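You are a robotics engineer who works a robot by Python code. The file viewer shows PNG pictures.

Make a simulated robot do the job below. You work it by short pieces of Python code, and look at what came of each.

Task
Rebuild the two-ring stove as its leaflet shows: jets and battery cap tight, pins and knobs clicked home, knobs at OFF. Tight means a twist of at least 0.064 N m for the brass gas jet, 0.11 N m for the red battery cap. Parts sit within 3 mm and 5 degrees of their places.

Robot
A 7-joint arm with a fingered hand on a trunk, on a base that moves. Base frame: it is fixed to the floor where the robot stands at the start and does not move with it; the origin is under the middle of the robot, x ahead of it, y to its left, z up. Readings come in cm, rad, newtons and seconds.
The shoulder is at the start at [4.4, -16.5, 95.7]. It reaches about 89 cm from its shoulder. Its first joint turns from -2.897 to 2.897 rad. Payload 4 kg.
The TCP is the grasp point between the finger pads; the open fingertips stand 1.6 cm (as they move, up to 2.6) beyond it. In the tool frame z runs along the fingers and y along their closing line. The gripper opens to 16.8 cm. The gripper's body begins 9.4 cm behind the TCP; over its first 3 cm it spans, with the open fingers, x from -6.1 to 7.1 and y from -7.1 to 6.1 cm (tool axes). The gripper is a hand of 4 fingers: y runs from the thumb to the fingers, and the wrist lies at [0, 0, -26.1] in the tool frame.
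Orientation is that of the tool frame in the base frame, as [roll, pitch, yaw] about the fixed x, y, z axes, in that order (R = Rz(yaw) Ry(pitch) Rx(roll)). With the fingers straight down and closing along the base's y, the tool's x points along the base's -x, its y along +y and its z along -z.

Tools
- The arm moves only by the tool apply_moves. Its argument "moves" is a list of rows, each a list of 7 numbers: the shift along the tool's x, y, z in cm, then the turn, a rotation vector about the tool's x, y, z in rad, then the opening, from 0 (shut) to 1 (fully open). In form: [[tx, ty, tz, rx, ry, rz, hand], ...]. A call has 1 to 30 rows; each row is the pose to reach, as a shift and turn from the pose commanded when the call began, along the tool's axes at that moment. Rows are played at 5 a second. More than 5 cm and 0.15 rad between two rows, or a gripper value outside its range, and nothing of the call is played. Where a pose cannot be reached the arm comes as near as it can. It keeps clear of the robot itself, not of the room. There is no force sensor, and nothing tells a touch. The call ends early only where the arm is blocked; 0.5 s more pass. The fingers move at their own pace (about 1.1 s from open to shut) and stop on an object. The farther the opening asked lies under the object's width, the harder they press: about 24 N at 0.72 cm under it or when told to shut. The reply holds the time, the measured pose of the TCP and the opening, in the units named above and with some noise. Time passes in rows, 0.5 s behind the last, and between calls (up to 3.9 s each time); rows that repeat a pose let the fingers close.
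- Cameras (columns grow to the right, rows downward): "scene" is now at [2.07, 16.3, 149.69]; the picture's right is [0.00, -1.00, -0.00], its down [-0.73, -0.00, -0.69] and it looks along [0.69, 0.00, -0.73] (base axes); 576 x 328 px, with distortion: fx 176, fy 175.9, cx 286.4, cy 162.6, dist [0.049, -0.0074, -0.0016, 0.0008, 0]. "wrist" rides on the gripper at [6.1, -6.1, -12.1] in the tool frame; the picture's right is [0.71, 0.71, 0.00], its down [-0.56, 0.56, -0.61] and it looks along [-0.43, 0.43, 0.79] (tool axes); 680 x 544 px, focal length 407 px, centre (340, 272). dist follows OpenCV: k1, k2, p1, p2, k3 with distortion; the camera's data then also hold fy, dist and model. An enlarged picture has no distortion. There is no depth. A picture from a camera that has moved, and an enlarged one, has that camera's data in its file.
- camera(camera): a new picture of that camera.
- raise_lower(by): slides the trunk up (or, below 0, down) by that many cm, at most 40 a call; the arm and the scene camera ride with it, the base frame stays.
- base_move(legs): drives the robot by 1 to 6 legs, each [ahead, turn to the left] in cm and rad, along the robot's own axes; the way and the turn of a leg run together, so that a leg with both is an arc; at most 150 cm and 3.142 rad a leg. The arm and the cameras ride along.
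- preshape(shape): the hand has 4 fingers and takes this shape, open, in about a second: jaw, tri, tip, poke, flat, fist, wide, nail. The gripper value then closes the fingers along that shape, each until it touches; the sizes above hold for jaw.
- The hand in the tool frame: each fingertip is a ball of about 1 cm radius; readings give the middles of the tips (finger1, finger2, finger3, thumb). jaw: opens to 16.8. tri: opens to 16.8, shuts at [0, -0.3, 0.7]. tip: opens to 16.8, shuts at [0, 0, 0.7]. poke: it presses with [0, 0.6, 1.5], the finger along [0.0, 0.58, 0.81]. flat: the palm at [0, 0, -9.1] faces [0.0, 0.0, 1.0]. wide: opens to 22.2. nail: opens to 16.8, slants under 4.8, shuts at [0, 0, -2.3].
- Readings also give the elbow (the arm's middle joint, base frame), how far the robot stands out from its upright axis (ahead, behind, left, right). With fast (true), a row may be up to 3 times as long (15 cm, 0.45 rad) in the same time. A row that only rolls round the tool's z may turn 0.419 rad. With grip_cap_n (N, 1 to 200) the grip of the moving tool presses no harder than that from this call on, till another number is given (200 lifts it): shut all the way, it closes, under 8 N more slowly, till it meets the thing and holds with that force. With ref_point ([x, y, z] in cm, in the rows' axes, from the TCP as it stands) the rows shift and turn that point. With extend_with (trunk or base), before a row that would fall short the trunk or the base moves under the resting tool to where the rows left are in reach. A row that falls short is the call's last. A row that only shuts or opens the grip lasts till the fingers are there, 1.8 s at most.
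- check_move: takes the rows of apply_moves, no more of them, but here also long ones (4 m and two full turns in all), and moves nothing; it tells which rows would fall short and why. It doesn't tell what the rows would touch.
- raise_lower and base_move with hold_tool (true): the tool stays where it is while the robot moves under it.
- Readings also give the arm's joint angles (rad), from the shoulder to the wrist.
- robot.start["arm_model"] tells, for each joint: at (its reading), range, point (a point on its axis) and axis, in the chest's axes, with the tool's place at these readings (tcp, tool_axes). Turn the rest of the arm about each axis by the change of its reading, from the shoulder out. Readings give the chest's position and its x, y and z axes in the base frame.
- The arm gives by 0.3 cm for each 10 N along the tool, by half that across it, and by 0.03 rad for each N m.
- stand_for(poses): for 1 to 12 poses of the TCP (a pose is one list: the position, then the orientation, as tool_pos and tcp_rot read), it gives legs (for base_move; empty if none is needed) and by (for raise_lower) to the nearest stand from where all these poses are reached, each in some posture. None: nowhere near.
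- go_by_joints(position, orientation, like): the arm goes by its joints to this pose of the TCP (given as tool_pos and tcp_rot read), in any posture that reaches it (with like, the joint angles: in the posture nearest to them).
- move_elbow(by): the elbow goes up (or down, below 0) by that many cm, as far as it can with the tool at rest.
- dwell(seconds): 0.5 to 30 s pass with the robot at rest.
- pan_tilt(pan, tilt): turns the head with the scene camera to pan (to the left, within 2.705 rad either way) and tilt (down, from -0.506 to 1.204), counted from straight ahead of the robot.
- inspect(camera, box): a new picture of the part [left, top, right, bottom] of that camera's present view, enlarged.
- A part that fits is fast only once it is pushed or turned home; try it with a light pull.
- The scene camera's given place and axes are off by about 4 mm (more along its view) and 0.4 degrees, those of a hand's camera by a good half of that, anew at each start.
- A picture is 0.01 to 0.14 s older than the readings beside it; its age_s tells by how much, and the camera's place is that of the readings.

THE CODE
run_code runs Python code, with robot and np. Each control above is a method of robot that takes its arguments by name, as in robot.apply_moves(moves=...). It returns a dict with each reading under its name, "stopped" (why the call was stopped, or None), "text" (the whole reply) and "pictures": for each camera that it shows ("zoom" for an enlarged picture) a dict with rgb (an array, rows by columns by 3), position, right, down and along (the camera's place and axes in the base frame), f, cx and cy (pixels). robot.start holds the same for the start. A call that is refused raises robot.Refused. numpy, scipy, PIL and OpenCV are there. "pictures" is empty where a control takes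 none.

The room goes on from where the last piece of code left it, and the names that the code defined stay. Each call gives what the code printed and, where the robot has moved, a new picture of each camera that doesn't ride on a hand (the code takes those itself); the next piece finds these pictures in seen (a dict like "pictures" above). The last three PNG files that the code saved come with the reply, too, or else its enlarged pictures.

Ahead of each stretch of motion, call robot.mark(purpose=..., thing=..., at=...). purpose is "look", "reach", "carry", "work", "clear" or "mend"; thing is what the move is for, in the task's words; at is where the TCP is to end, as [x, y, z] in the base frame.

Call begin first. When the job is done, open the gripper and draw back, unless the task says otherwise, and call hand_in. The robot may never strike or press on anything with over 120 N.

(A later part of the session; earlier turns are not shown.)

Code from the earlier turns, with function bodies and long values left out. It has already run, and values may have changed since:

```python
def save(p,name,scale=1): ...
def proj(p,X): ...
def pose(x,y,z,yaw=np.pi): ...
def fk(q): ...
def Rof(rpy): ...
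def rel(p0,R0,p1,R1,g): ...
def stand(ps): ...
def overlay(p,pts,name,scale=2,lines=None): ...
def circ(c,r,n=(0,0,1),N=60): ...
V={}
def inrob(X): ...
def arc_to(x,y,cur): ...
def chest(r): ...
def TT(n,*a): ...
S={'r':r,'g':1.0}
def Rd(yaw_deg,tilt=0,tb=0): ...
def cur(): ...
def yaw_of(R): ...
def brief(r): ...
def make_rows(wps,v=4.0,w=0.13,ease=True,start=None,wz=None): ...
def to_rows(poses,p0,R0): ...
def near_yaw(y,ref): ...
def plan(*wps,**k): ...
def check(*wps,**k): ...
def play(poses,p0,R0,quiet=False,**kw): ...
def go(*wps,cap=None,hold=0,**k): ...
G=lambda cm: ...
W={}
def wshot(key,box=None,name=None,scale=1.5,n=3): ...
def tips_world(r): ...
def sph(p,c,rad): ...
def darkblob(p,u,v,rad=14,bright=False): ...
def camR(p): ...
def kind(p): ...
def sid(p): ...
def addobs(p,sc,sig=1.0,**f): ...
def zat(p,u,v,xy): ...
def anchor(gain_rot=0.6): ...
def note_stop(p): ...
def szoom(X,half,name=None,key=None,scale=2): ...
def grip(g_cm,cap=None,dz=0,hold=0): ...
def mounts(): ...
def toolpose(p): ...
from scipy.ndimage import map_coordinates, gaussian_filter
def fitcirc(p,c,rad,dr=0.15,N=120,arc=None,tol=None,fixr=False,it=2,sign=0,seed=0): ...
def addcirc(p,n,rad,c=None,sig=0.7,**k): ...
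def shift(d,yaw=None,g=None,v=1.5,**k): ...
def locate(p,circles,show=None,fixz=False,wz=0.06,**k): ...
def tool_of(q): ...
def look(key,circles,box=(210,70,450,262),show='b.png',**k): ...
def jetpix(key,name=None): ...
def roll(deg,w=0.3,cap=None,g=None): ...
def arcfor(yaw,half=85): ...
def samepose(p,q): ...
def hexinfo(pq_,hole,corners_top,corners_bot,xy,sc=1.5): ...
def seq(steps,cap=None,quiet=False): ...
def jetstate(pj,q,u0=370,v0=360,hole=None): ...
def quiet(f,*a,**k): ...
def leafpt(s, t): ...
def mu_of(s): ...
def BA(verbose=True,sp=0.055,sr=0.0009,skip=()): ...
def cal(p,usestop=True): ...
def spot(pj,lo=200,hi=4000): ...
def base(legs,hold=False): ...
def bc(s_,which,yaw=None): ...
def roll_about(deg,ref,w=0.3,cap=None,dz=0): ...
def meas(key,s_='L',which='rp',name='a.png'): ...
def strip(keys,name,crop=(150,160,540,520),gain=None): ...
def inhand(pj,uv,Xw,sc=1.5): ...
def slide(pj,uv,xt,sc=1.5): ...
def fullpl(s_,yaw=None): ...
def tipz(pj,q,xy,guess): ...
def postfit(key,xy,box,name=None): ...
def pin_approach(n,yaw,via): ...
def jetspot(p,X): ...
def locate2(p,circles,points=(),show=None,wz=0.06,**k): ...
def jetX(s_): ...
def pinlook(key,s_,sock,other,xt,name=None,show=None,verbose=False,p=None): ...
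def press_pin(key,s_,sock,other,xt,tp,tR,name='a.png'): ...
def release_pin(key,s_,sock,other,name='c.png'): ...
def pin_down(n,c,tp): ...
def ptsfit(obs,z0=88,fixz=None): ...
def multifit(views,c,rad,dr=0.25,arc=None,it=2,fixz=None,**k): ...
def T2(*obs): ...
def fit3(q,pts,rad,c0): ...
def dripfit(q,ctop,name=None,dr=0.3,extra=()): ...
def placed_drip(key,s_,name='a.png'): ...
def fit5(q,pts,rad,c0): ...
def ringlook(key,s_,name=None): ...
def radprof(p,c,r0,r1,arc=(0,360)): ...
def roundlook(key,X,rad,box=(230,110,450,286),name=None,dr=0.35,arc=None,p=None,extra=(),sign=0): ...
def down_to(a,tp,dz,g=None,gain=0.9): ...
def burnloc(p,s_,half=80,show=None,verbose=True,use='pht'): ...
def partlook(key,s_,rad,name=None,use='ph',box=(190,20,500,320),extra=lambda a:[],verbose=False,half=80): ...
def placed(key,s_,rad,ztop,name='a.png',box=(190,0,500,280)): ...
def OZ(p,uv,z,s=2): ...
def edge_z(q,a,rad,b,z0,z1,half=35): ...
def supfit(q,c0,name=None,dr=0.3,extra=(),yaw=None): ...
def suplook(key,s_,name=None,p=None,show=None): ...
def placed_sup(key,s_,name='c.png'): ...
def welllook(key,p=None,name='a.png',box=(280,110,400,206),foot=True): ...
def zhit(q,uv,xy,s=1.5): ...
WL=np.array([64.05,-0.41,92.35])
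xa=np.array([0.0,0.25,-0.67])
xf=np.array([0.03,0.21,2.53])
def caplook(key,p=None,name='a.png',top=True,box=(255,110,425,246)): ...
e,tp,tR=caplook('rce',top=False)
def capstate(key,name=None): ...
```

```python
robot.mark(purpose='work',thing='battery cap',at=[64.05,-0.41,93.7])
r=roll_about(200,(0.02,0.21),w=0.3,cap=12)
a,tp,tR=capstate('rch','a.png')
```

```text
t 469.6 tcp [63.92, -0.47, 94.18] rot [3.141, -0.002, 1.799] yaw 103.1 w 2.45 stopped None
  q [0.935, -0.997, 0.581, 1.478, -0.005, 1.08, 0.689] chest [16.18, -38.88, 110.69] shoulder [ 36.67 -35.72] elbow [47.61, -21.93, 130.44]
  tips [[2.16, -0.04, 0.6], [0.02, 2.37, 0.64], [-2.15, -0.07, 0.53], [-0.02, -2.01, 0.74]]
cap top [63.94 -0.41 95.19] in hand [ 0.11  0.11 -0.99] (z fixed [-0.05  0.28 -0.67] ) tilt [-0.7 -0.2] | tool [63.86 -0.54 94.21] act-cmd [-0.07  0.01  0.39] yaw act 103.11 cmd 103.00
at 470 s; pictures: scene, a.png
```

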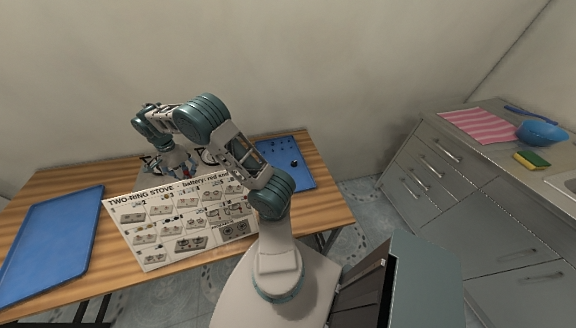

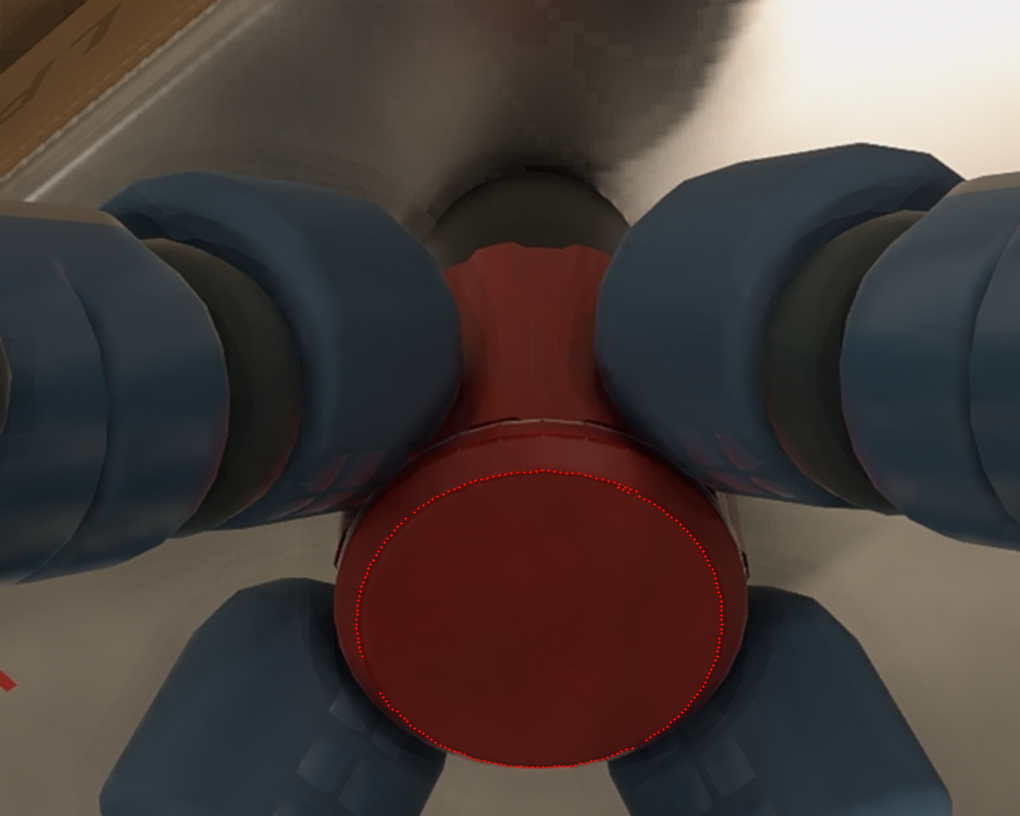

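```python
r=roll_about(125,(0.02,0.21),w=0.3,cap=12)
a,tp,tR=capstate('rci','a.png')
szoom([64.06,-0.45,93],9,'b.png','well_rc2',scale=2)
```

```text
t 471.7 tcp [64.13, -0.12, 94.15] rot [-3.136, -0.001, -0.379] yaw 338.3 w 2.45 stopped None
  q [0.787, -0.813, 0.525, 1.58, -0.002, 1.033, 2.833] chest [16.19, -38.84, 110.75] shoulder [ 36.7  -33.22] elbow [47.3, -20.8, 131.28]
  tips [[2.16, -0.04, 0.6], [0.02, 2.37, 0.64], [-2.15, -0.07, 0.53], [-0.02, -2.01, 0.74]]
cap top [64.13 -0.31 95.05] in hand [ 0.07  0.12 -0.95] (z fixed [-0.07  0.27 -0.67] ) tilt [ 0.1 -0.3] | tool [64.12 -0.16 94.1 ] act-cmd [-0.07  0.12  0.29] yaw act 338.20 cmd 338.00
at 472 s; pictures: scene, a.png, b.png
```

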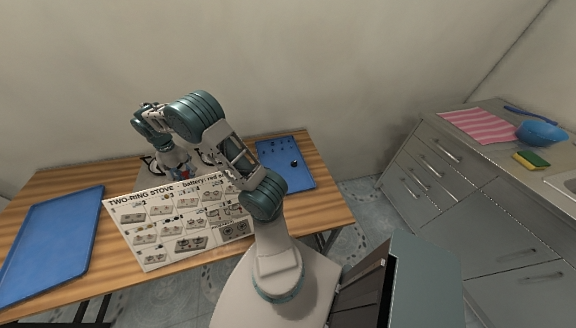

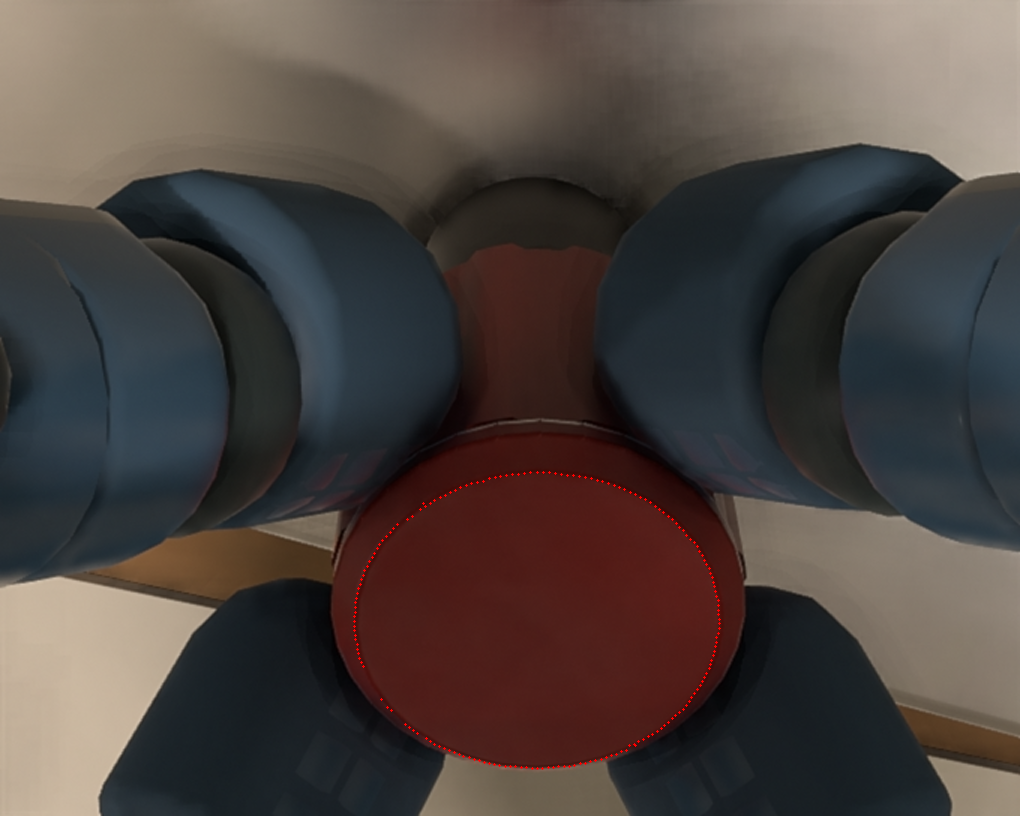

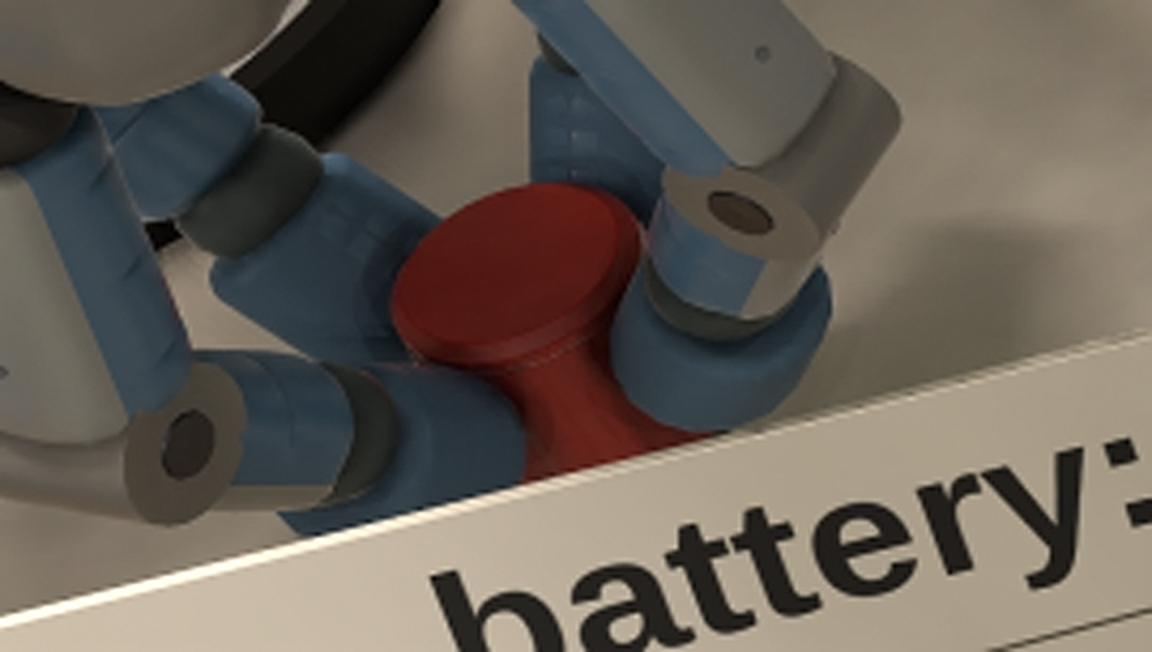

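```python
p0=S['cmd'][0];d=np.array([64.12,-0.49,94.02])-p0;print(d)
r=seq([('d',[0,0,0.15]),('g',4.6),('d',[d[0],d[1],d[2]-0.15]),('r',-325,0.41)],cap=12)
xa=np.array([0,0,-0.7])
a,tp,tR=capstate('rcj','a.png')
```

```text
[-0.07 -0.21  0.2 ]
t 476.3 tcp [64.1, -0.59, 93.93] rot [3.137, 0.001, -0.991] yaw 303.2 w 4.52 stopped None
  q [1.108, -1.197, 0.693, 1.304, -0.003, 1.147, -2.78] chest [16.23, -38.81, 110.8] shoulder [ 36.23 -38.48] elbow [48.22, -22.52, 128.59]
  tips [[3.31, 0.06, 0.7], [0.03, 3.16, 0.53], [-3.23, 0.03, 0.7], [0.01, -3.18, 0.72]]
cap top [64.05 -0.41 94.91] in hand [-0.09 -0.11 -0.92] (z fixed [-0.2  0.  -0.7] ) tilt [ 0.6 -0.1] | tool [64.   -0.54 93.99] act-cmd [-0.12 -0.05 -0.03] yaw act 303.25 cmd 303.00
at 476 s; pictures: scene, a.png
```

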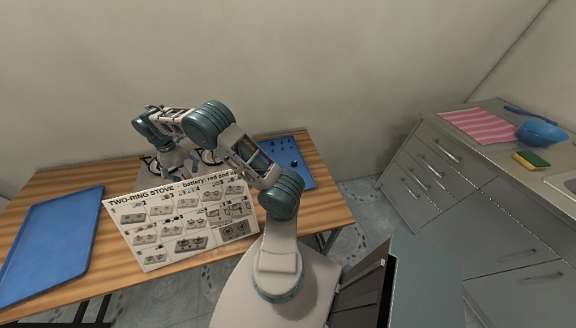

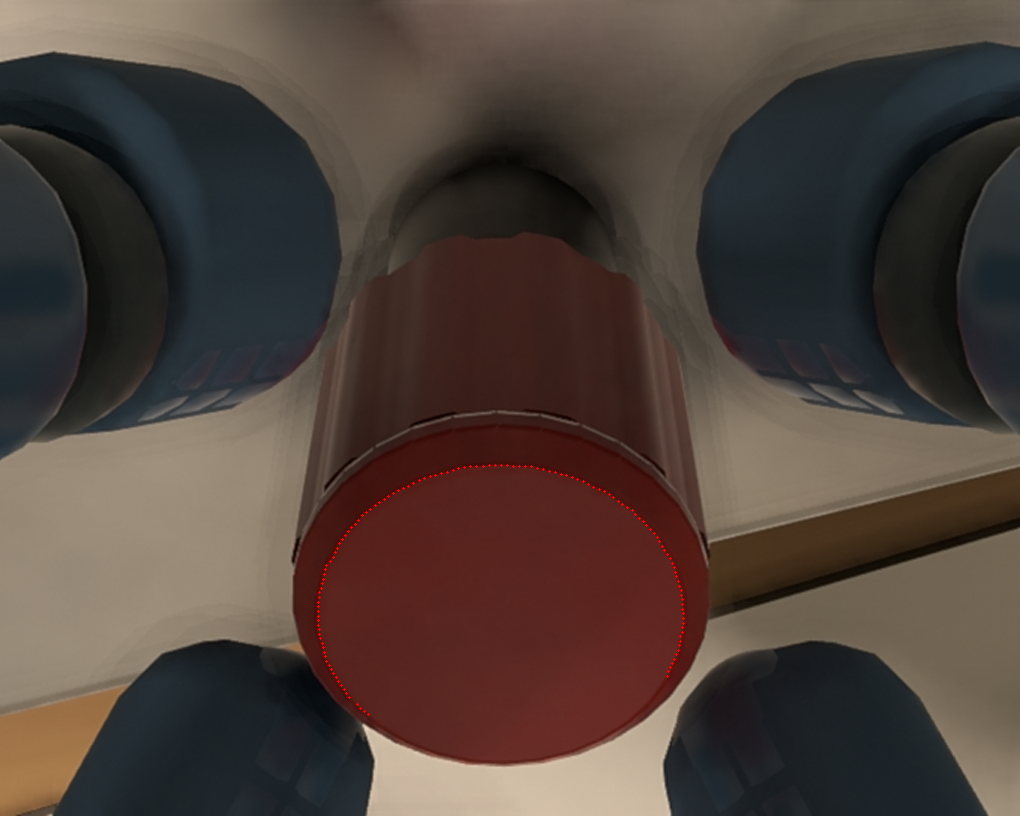

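```python
r=seq([('d',[0.04,0.1,0.1]),('g',0),('h',1)],cap=12,quiet=True)
xa=np.array([-0.05,0,-0.8]);a,tp,tR=capstate('rck','b.png');tips=np.array(r['fingertips']);ref=np.array([(tips[0,0]+tips[2,0])/2,(tips[1,1]+tips[3,1])/2]);print(tips.tolist(),ref)
ref=(ref+(tR.T@(np.array([64.05,-0.41,tp[2]])-tp))[:2])/2;print(ref)
r=roll_about(325,ref,w=0.3,cap=12,dz=-0.25)
a,tp,tR=capstate('rcl','a.png')
```

```text
cap top [64.01 -0.38 94.91] in hand [ 0.1   0.03 -0.8 ] (z fixed [ 0.11  0.03 -0.8 ] ) tilt [ 0.4 -0.3] | tool [63.98 -0.27 94.11] act-cmd [-0.18  0.12 -0.01] yaw act 303.09 cmd 303.00
[[2.26, 0.03, 0.61], [0.02, 2.29, 0.63], [-2.12, 0.0, 0.77], [0.0, -2.22, 0.67]] [0.07 0.03]
[0.11 0.02]
t 482.5 tcp [63.99, -0.38, 94.01] rot [3.141, 0.007, -0.386] yaw 337.9 w 2.57 stopped None
  q [0.81, -0.84, 0.536, 1.566, -0.012, 1.042, 2.848] chest [16.32, -38.71, 110.67] shoulder [ 36.85 -33.48] elbow [47.35, -20.82, 131.39]
  tips [[2.26, 0.03, 0.61], [0.02, 2.29, 0.63], [-2.12, 0.0, 0.77], [-0.04, -2.1, 0.7]]
cap top [64.18 -0.4  94.84] in hand [ 0.14 -0.   -0.92] (z fixed [ 0.08  0.06 -0.8 ] ) tilt [ 0.3 -0.2] | tool [64.04 -0.35 93.92] act-cmd [-0.06  0.08  0.05] yaw act 337.87 cmd 338.00
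at 482 s; pictures: scene, b.png, a.png
```

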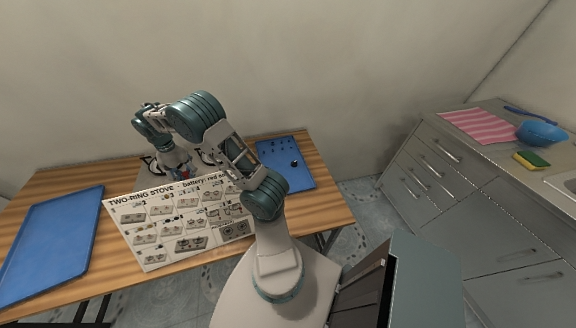

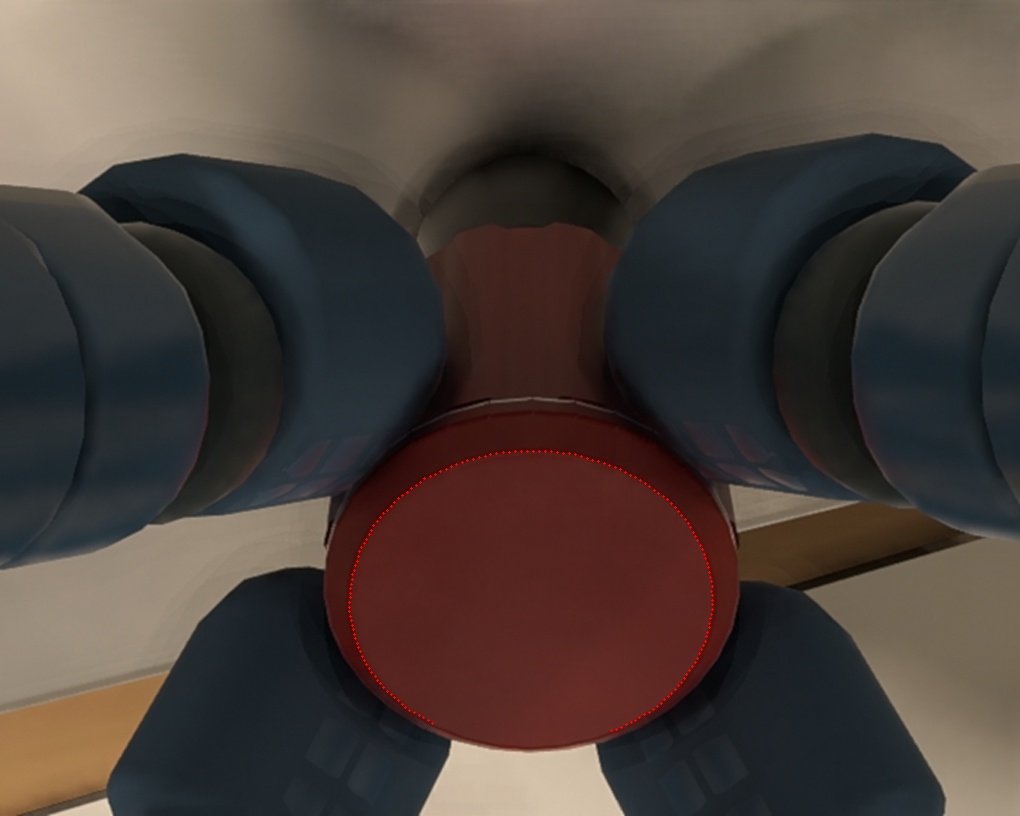

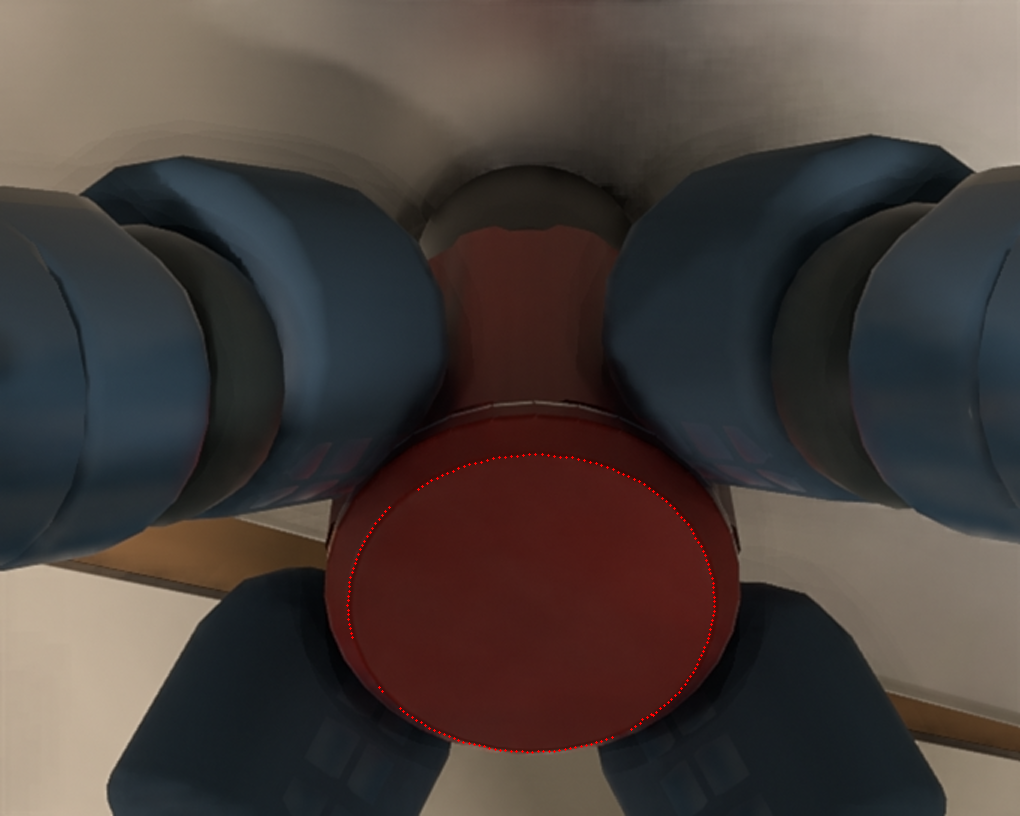

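```python
def stroke(k,deg=325):
    global xa
    d=np.r_[np.array([64.14,-0.43])-S['cmd'][0][:2],0]
    r=seq([('g',4.4),('d',d),('r',-325,0.41),('g',0),('h',1)],cap=12,quiet=True)
    xa=np.array([0.05,0,-0.8]);a,tp,tR=capstate('rc%da'%k,'b.png');tips=np.array(r['fingertips']);ref=np.array([(tips[0,0]+tips[2,0])/2,(tips[1,1]+tips[3,1])/2])
    ref=(ref+(tR.T@(np.array([64.05,-0.41,tp[2]])-tp))[:2])/2;print(ref)
    r=roll_about(deg,ref,w=0.3,cap=12,dz=-0.2)
    return capstate('rc%db'%k,'a.png')
a,tp,tR=stroke(3)
```

```text
cap top [64.07 -0.39 94.82] in hand [ 0.01 -0.04 -0.8 ] (z fixed [ 0.01 -0.03 -0.8 ] ) tilt [ 0.5 -0.2] | tool [64.03 -0.4  94.02] act-cmd [-0.11  0.03  0.15] yaw act 302.73 cmd 303.00
[ 0.02 -0.02]
t 493.1 tcp [64.11, -0.43, 93.73] rot [3.141, 0.002, -0.385] yaw 337.9 w 2.66 stopped None
  q [0.801, -0.829, 0.531, 1.578, -0.005, 1.033, 2.84] chest [16.39, -38.9, 110.69] shoulder [ 36.91 -33.52] elbow [47.26, -21.02, 131.14]
  tips [[2.26, 0.03, 0.61], [0.04, 2.3, 0.62], [-2.23, -0.03, 0.57], [0.01, -2.21, 0.73]]
cap top [64.18 -0.33 94.72] in hand [ 0.04 -0.07 -0.93] (z fixed [-0.02 -0.   -0.8 ] ) tilt [0.2 0.1] | tool [64.12 -0.38 93.79] act-cmd [-0.03  0.06  0.12] yaw act 337.98 cmd 338.00
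at 493 s; pictures: scene, b.png, a.png
```

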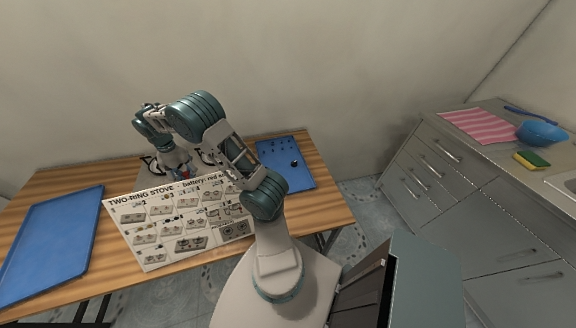

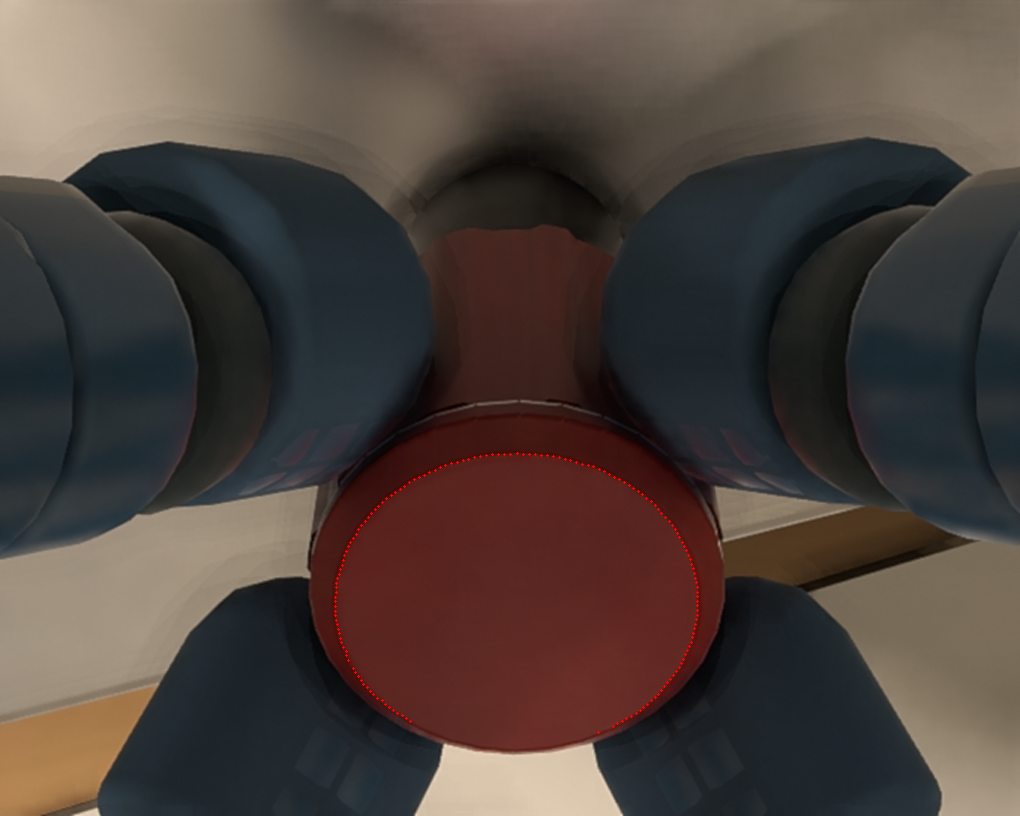

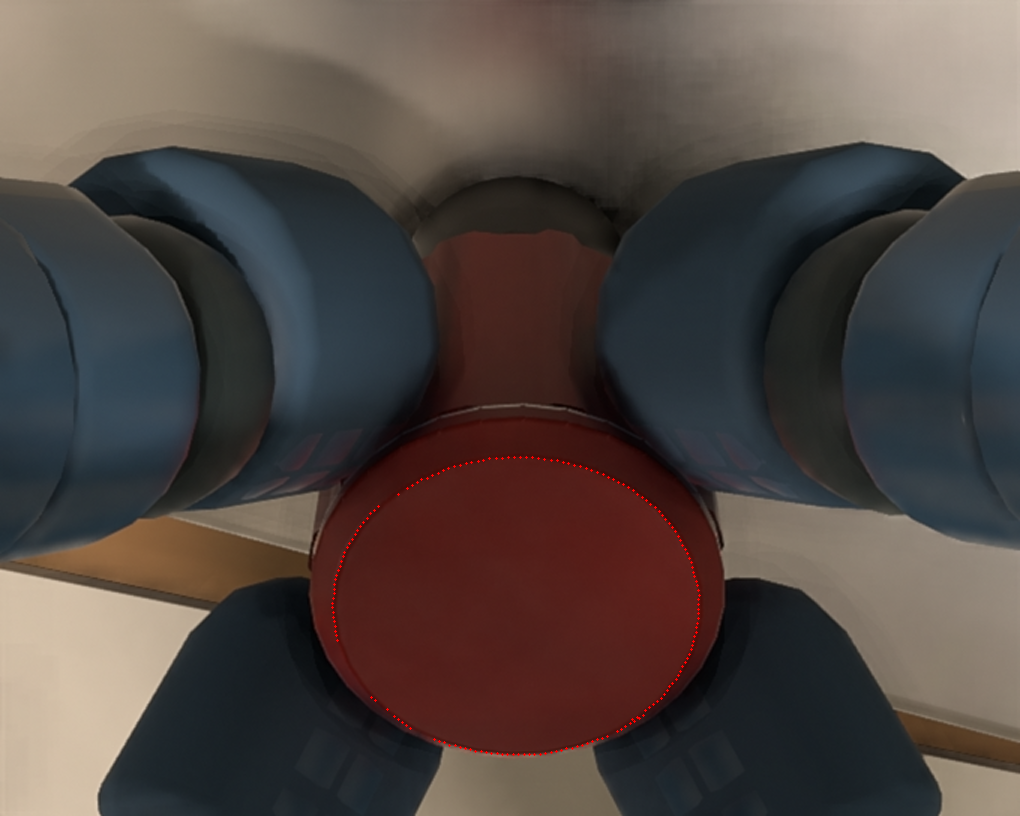

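```python
a,tp,tR=stroke(4,165)
```

```text
cap top [64.1  -0.42 94.58] in hand [ 0.09  0.05 -0.79] (z fixed [ 0.1   0.05 -0.8 ] ) tilt [ 0.4 -0.3] | tool [64.1  -0.31 93.8 ] act-cmd [-0.04  0.12  0.13] yaw act 303.05 cmd 303.00
[0.09 0.07]
t 501.4 tcp [64.01, -1.02, 93.62] rot [-3.139, -0.003, 2.421] yaw 138.7 w 2.67 stopped None
  q [0.993, -1.061, 0.621, 1.443, -0.005, 1.08, 0.073] chest [16.26, -38.99, 110.78] shoulder [ 36.64 -36.79] elbow [47.26, -21.97, 130.45]
  tips [[2.46, 0.04, 0.55], [0.07, 2.6, 0.77], [-2.04, 0.0, 0.57], [0.12, -1.97, 0.6]]
cap top [63.95 -0.53 94.6 ] in hand [ 0.23  0.29 -0.96] (z fixed [ 0.15  0.37 -0.8 ] ) tilt [-0.7 -0.6] | tool [63.93 -0.9  93.63] act-cmd [-0.22 -0.24  0.16] yaw act 138.71 cmd 138.00
at 501 s; pictures: scene, b.png, a.png
```

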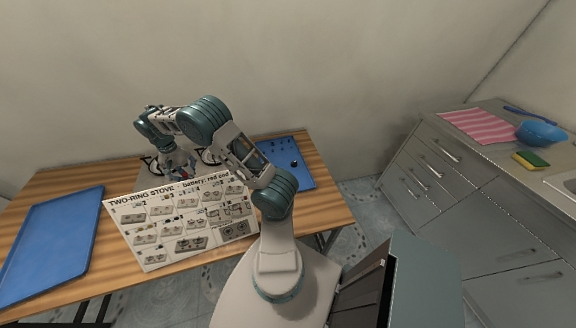

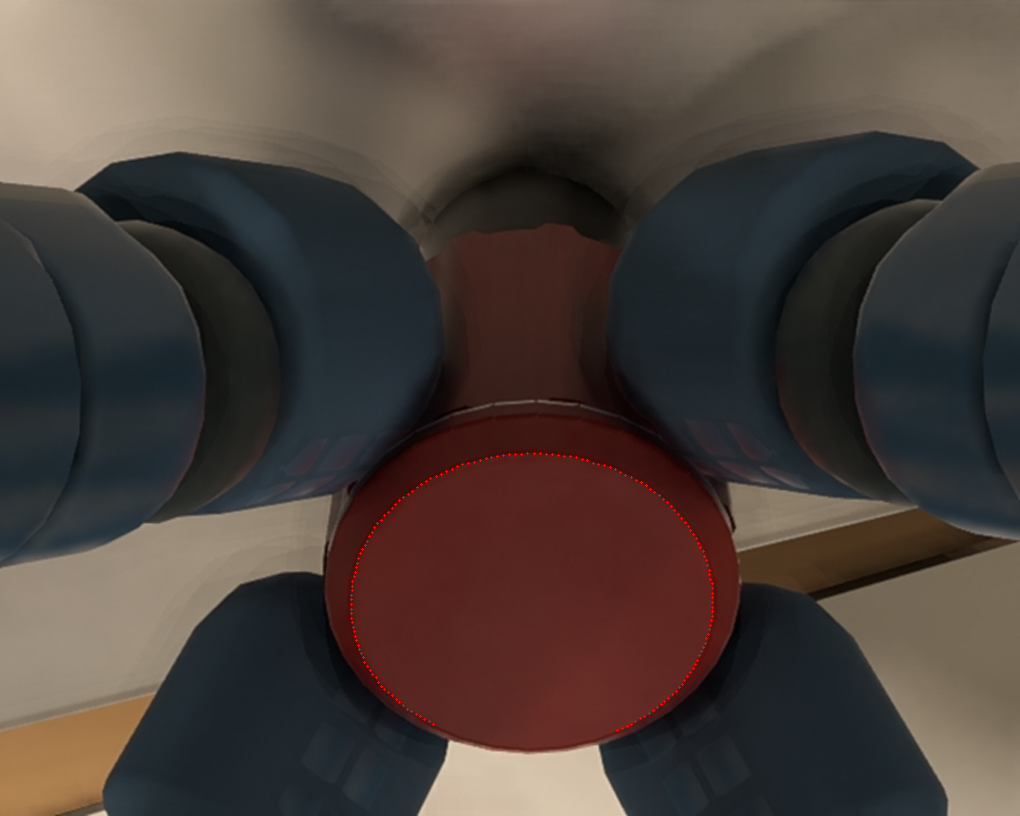

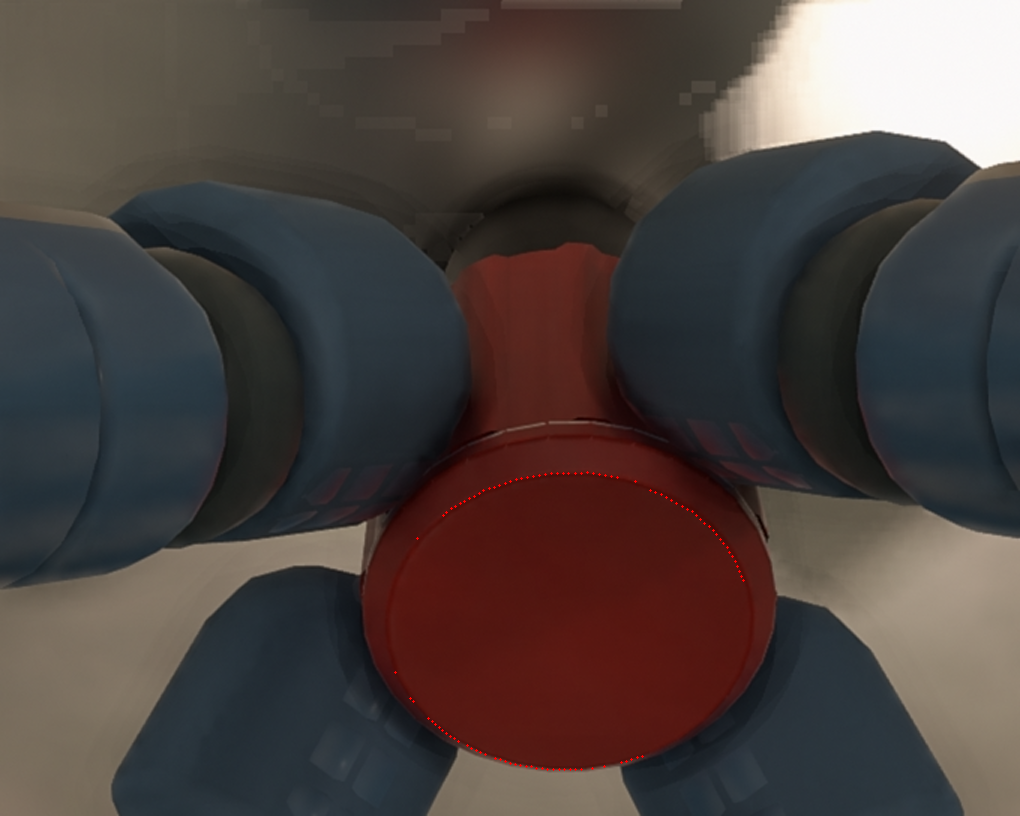

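```python
xa=np.array([0.2,0.3,-0.9])
def ribs(key):
    "world bearing (mod 30) of the cap's ribs, from the scalloped foot"
    p=W[key];q=cal(p,usestop=False);tp,tR=tool_of(q);b=np.degrees(np.arctan2(tR[1,0],tR[0,0]))+45
    c,rr,sh,pts=fitcirc(q,tp+tR@xa,1.385,dr=0.3,fixr=True,N=200)
    t=np.radians(b+np.linspace(-27,27,109));rs=np.linspace(1.45,1.95,101)
    X=c-[0,0,3.2]+np.stack([np.outer(np.cos(t),rs),np.outer(np.sin(t),rs),np.zeros((len(t),len(rs)))],-1);uv=proj(q,X.reshape(-1,3))
    im=gaussian_filter(p['rgb'][...,0].astype(float)-p['rgb'][...,1],0.7);val=map_coordinates(im,[uv[:,1],uv[:,0]],order=1).reshape(len(t),len(rs))
    e=rs[np.argmin(np.gradient(val,axis=1),axis=1)]
    A=np.c_[np.cos(12*t),np.sin(12*t),np.ones(len(t)),t-t.mean()];s=np.linalg.lstsq(A,e,rcond=None)[0]
    return round(float(np.degrees(np.arctan2(s[1],s[0]))/12%30),1),round(float(np.hypot(*s[:2])),3)
r0=ribs('rc4b');y0=np.mean([S['r']['tcp_rot'][2]])
r=roll_about(15,(0.17,0.27),w=0.13,cap=12)
a,tp,tR=capstate('rc5','a.png');r1=ribs('rc5');print('ribs before',r0,'after',r1)
xa=np.array([0.05,0,-0.8]);print([(k,ribs(k)) for k in('rck','rcl','rc3a','rc3b','rc4a')])
```

```text
t 502.5 tcp [63.94, -0.59, 93.56] rot [-3.136, -0.002, 2.164] yaw 124.0 w 2.58 stopped None
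  q [0.967, -1.03, 0.613, 1.456, -0.007, 1.079, 0.33] chest [16.31, -38.91, 110.76] shoulder [ 36.74 -36.28] elbow [47.6, -21.96, 130.29]
  tips [[2.28, 0.0, 0.59], [-0.04, 2.4, 0.59], [-2.17, -0.05, 0.52], [0.05, -1.95, 0.69]]
cap top [63.8  -0.37 94.68] in hand [ 0.2   0.06 -1.05] (z fixed [ 0.12  0.14 -0.9 ] ) tilt [0.3 0.1] | tool [63.86 -0.57 93.63] act-cmd [-0.21  0.06  0.16] yaw act 124.02 cmd 123.00
ribs before (29.2, 0.026) after (1.2, 0.04)
[('rck', (4.2, 0.041)), ('rcl', (8.4, 0.039)), ('rc3a', (5.2, 0.034)), ('rc3b', (9.2, 0.037)), ('rc4a', (9.3, 0.034))]
at 502 s; pictures: scene, a.png
```

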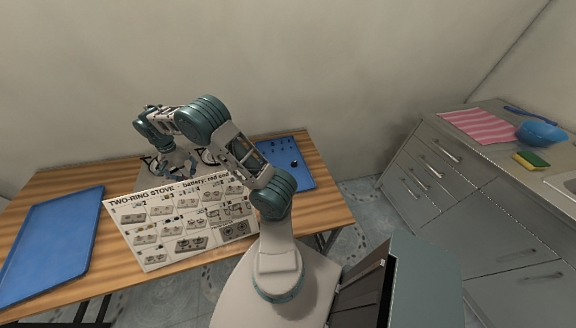

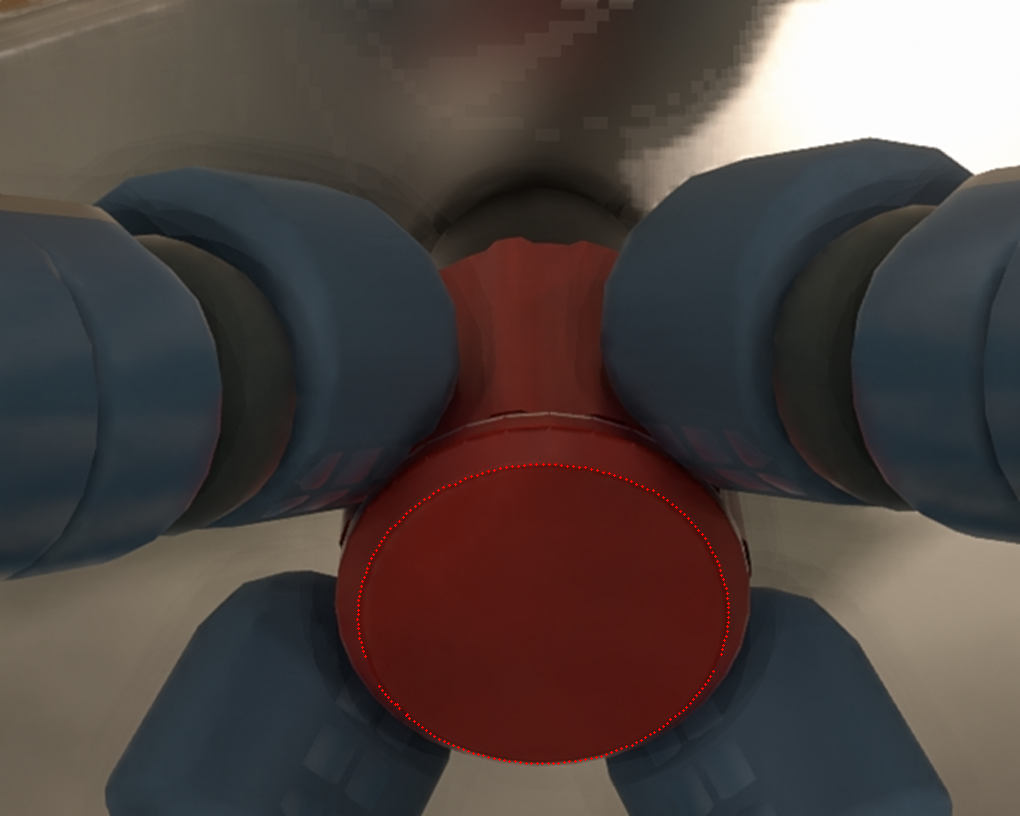

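```python
robot.mark(purpose='clear',thing='battery cap',at=[64.05,-0.45,99.3])
r=seq([('g',4.8),('d',[0,0,5.8],2.0)],cap=12)
p=wshot('rcp',None,'c.png',n=3);note_stop(p)
pz=wshot('rcp_z',(270,100,410,212),n=2);q=cal(pz,usestop=False);b=S['yaw']+45
c,rr,sh,pts=fitcirc(q,[64.05,-0.41,94.5],1.385,dr=0.3,fixr=True,N=200);print(c,rr,sh,fit5(q,pts,1.385,c))
cf,rf,shf,pf=fitcirc(q,np.r_[WL[:2],88.99],1.15,dr=0.3,arc=(b-60,b+60),fixr=True);print(cf,rf,shf)
szoom([71.3,-51,82],7,'a.png','kR_T',scale=2)
save(V['D_mid'],'b.png',2)
```

```text
t 505.2 tcp [63.93, -0.63, 99.29] rot [-3.137, -0.001, 2.151] yaw 123.2 w 4.88 stopped None
  q [0.941, -1.0, 0.525, 1.379, -0.012, 1.241, 0.342] chest [16.34, -38.78, 110.45] shoulder [ 36.82 -35.72] elbow [46.73, -22.77, 131.5]
  tips [[3.33, -0.03, 0.59], [-0.06, 3.33, 0.72], [-3.4, 0.04, 0.57], [0.03, -3.42, 0.74]]
[63.81 -0.32 94.5 ] 1.405459490948622 0.345 (array([63.67, -0.3 , 94.8 ]), array([0.2, 0.4]), np.float64(0.005984612119016313))
[64.1  -0.47 88.99] 1.1506007997517416 0.75
at 505 s; pictures: scene, c.png, a.png, b.png
```

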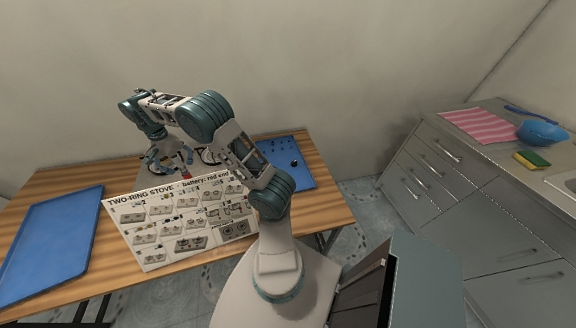

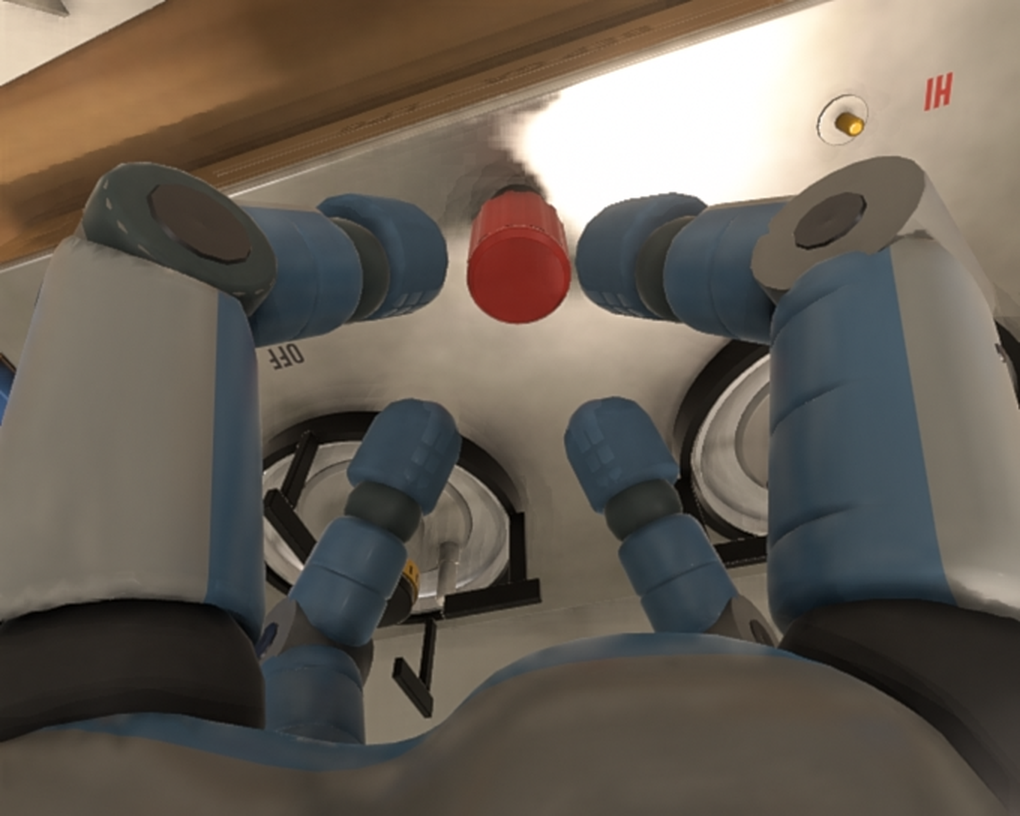

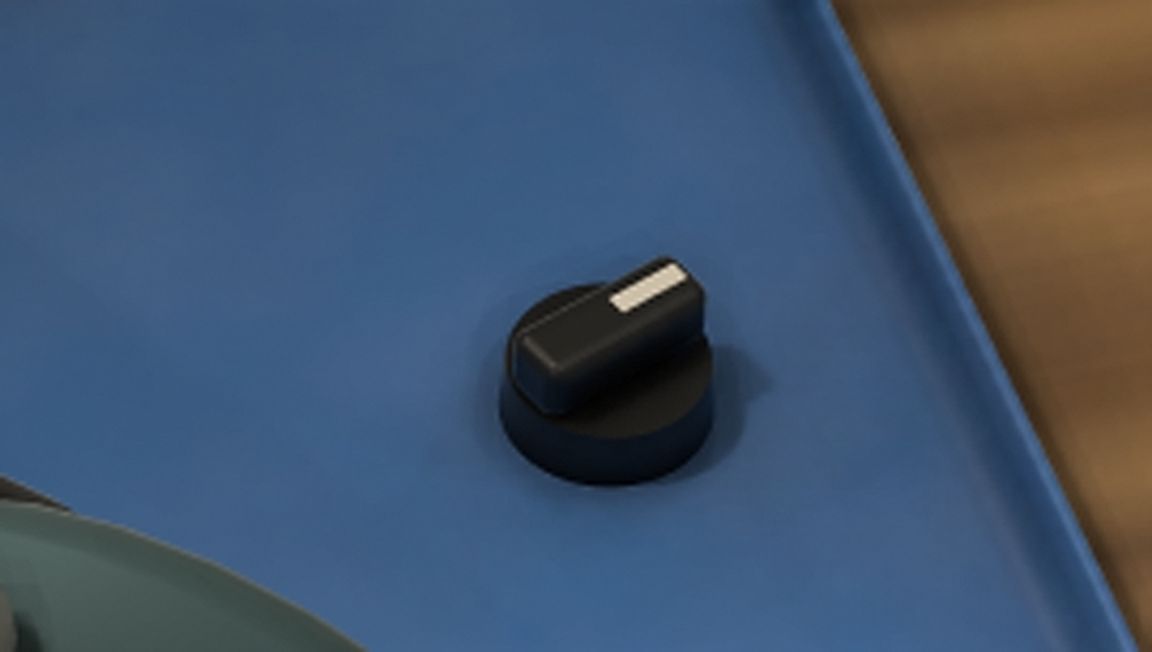

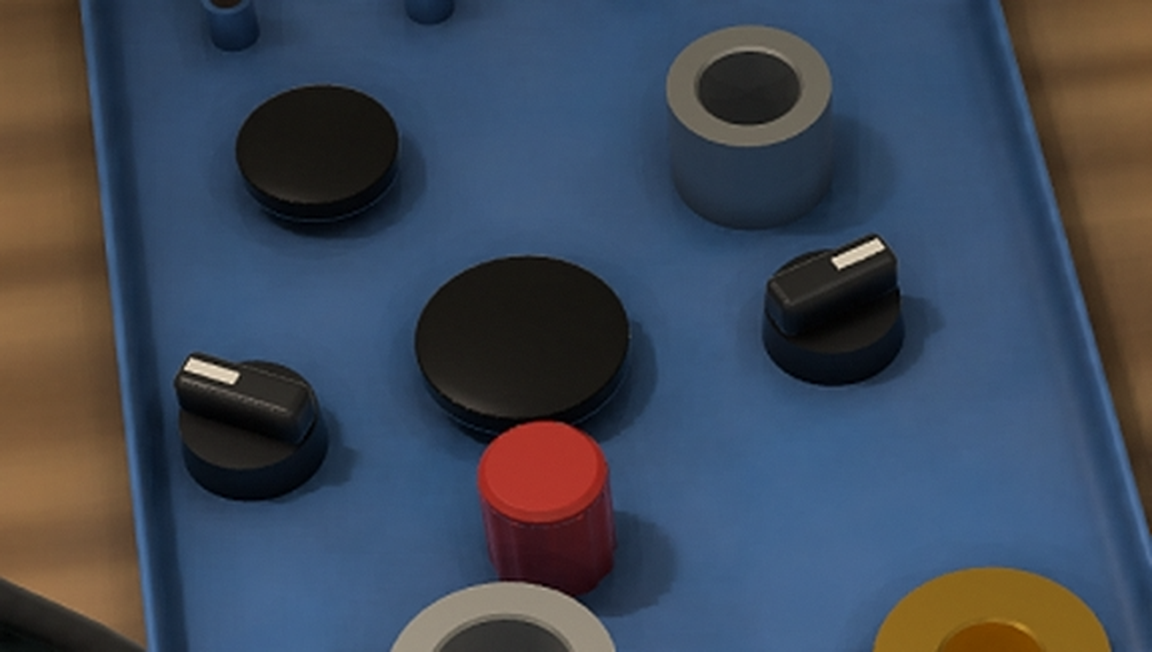

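```python
c,rr,sh,pts=fitcirc(q,[64.1,-0.45,94.25],1.605,dr=0.25,fixr=True,N=200,arc=(b+90,b+270));print(c,rr,sh,'on axis',zhit(q,(proj(q,c)[0]+.5)*1.5-.5,cf[:2]))
overlay(q,[pts,pf,circ(np.r_[cf[:2],94.5],1.385),circ(np.r_[cf[:2],91.3],1.63)],'a.png',1.5)
ps=wshot('spL_w',(530,55,598,109),'b.png',n=3)
kR=np.array([71.35,-51.2,82.15])
for zz,rad,arc in((80.95,1.9,(110,240)),(82.15,1.85,(130,290))):
    for k in('kR_T','D_mid'):
        try:
            c,rr,sh,pts=fitcirc(cal(V[k]),np.r_[kR[:2],zz],rad,dr=0.3,arc=arc);print(k,c.round(2),round(rr,3),round(sh,2))
        except Exception as ex: print(k,ex)
for uvs,nm in([((616,303),(835,264)),((680,270),(882,244))],'mark'),([((523,337),(770,280)),((552,367),(787,302))],'tail'):
    for u1,u2 in uvs: print(nm,T2((V['kR_T'],u1,2),(V['D_mid'],u2,2)),OZ(V['kR_T'],u1,83.4).round(2))
```

```text
[64.15 -0.47 94.25] 1.607895663458892 0.57 on axis [64.1  -0.47 94.34]
kR_T [ 71.52 -51.21  80.95] 1.896 1.0
D_mid [ 71.59 -51.19  80.95] 1.889 1.0
kR_T [ 71.5  -51.21  82.15] 1.791 0.93
D_mid [ 71.56 -51.2   82.15] 1.777 1.0
mark (array([ 71.48, -51.29,  83.62]), np.float64(0.00645021900466779)) [ 71.66 -51.33  83.4 ]
mark (array([ 72.15, -52.57,  83.48]), np.float64(0.014147151661674823)) [ 72.2  -52.59  83.4 ]
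tail (array([ 71.04, -49.56,  83.64]), np.float64(0.041671024918144325)) [ 71.2 -49.6  83.4]
tail (array([ 70.45, -49.94,  83.44]), np.float64(0.03431198413784147)) [ 70.44 -49.94  83.4 ]
at 505 s; pictures: a.png, b.png
```

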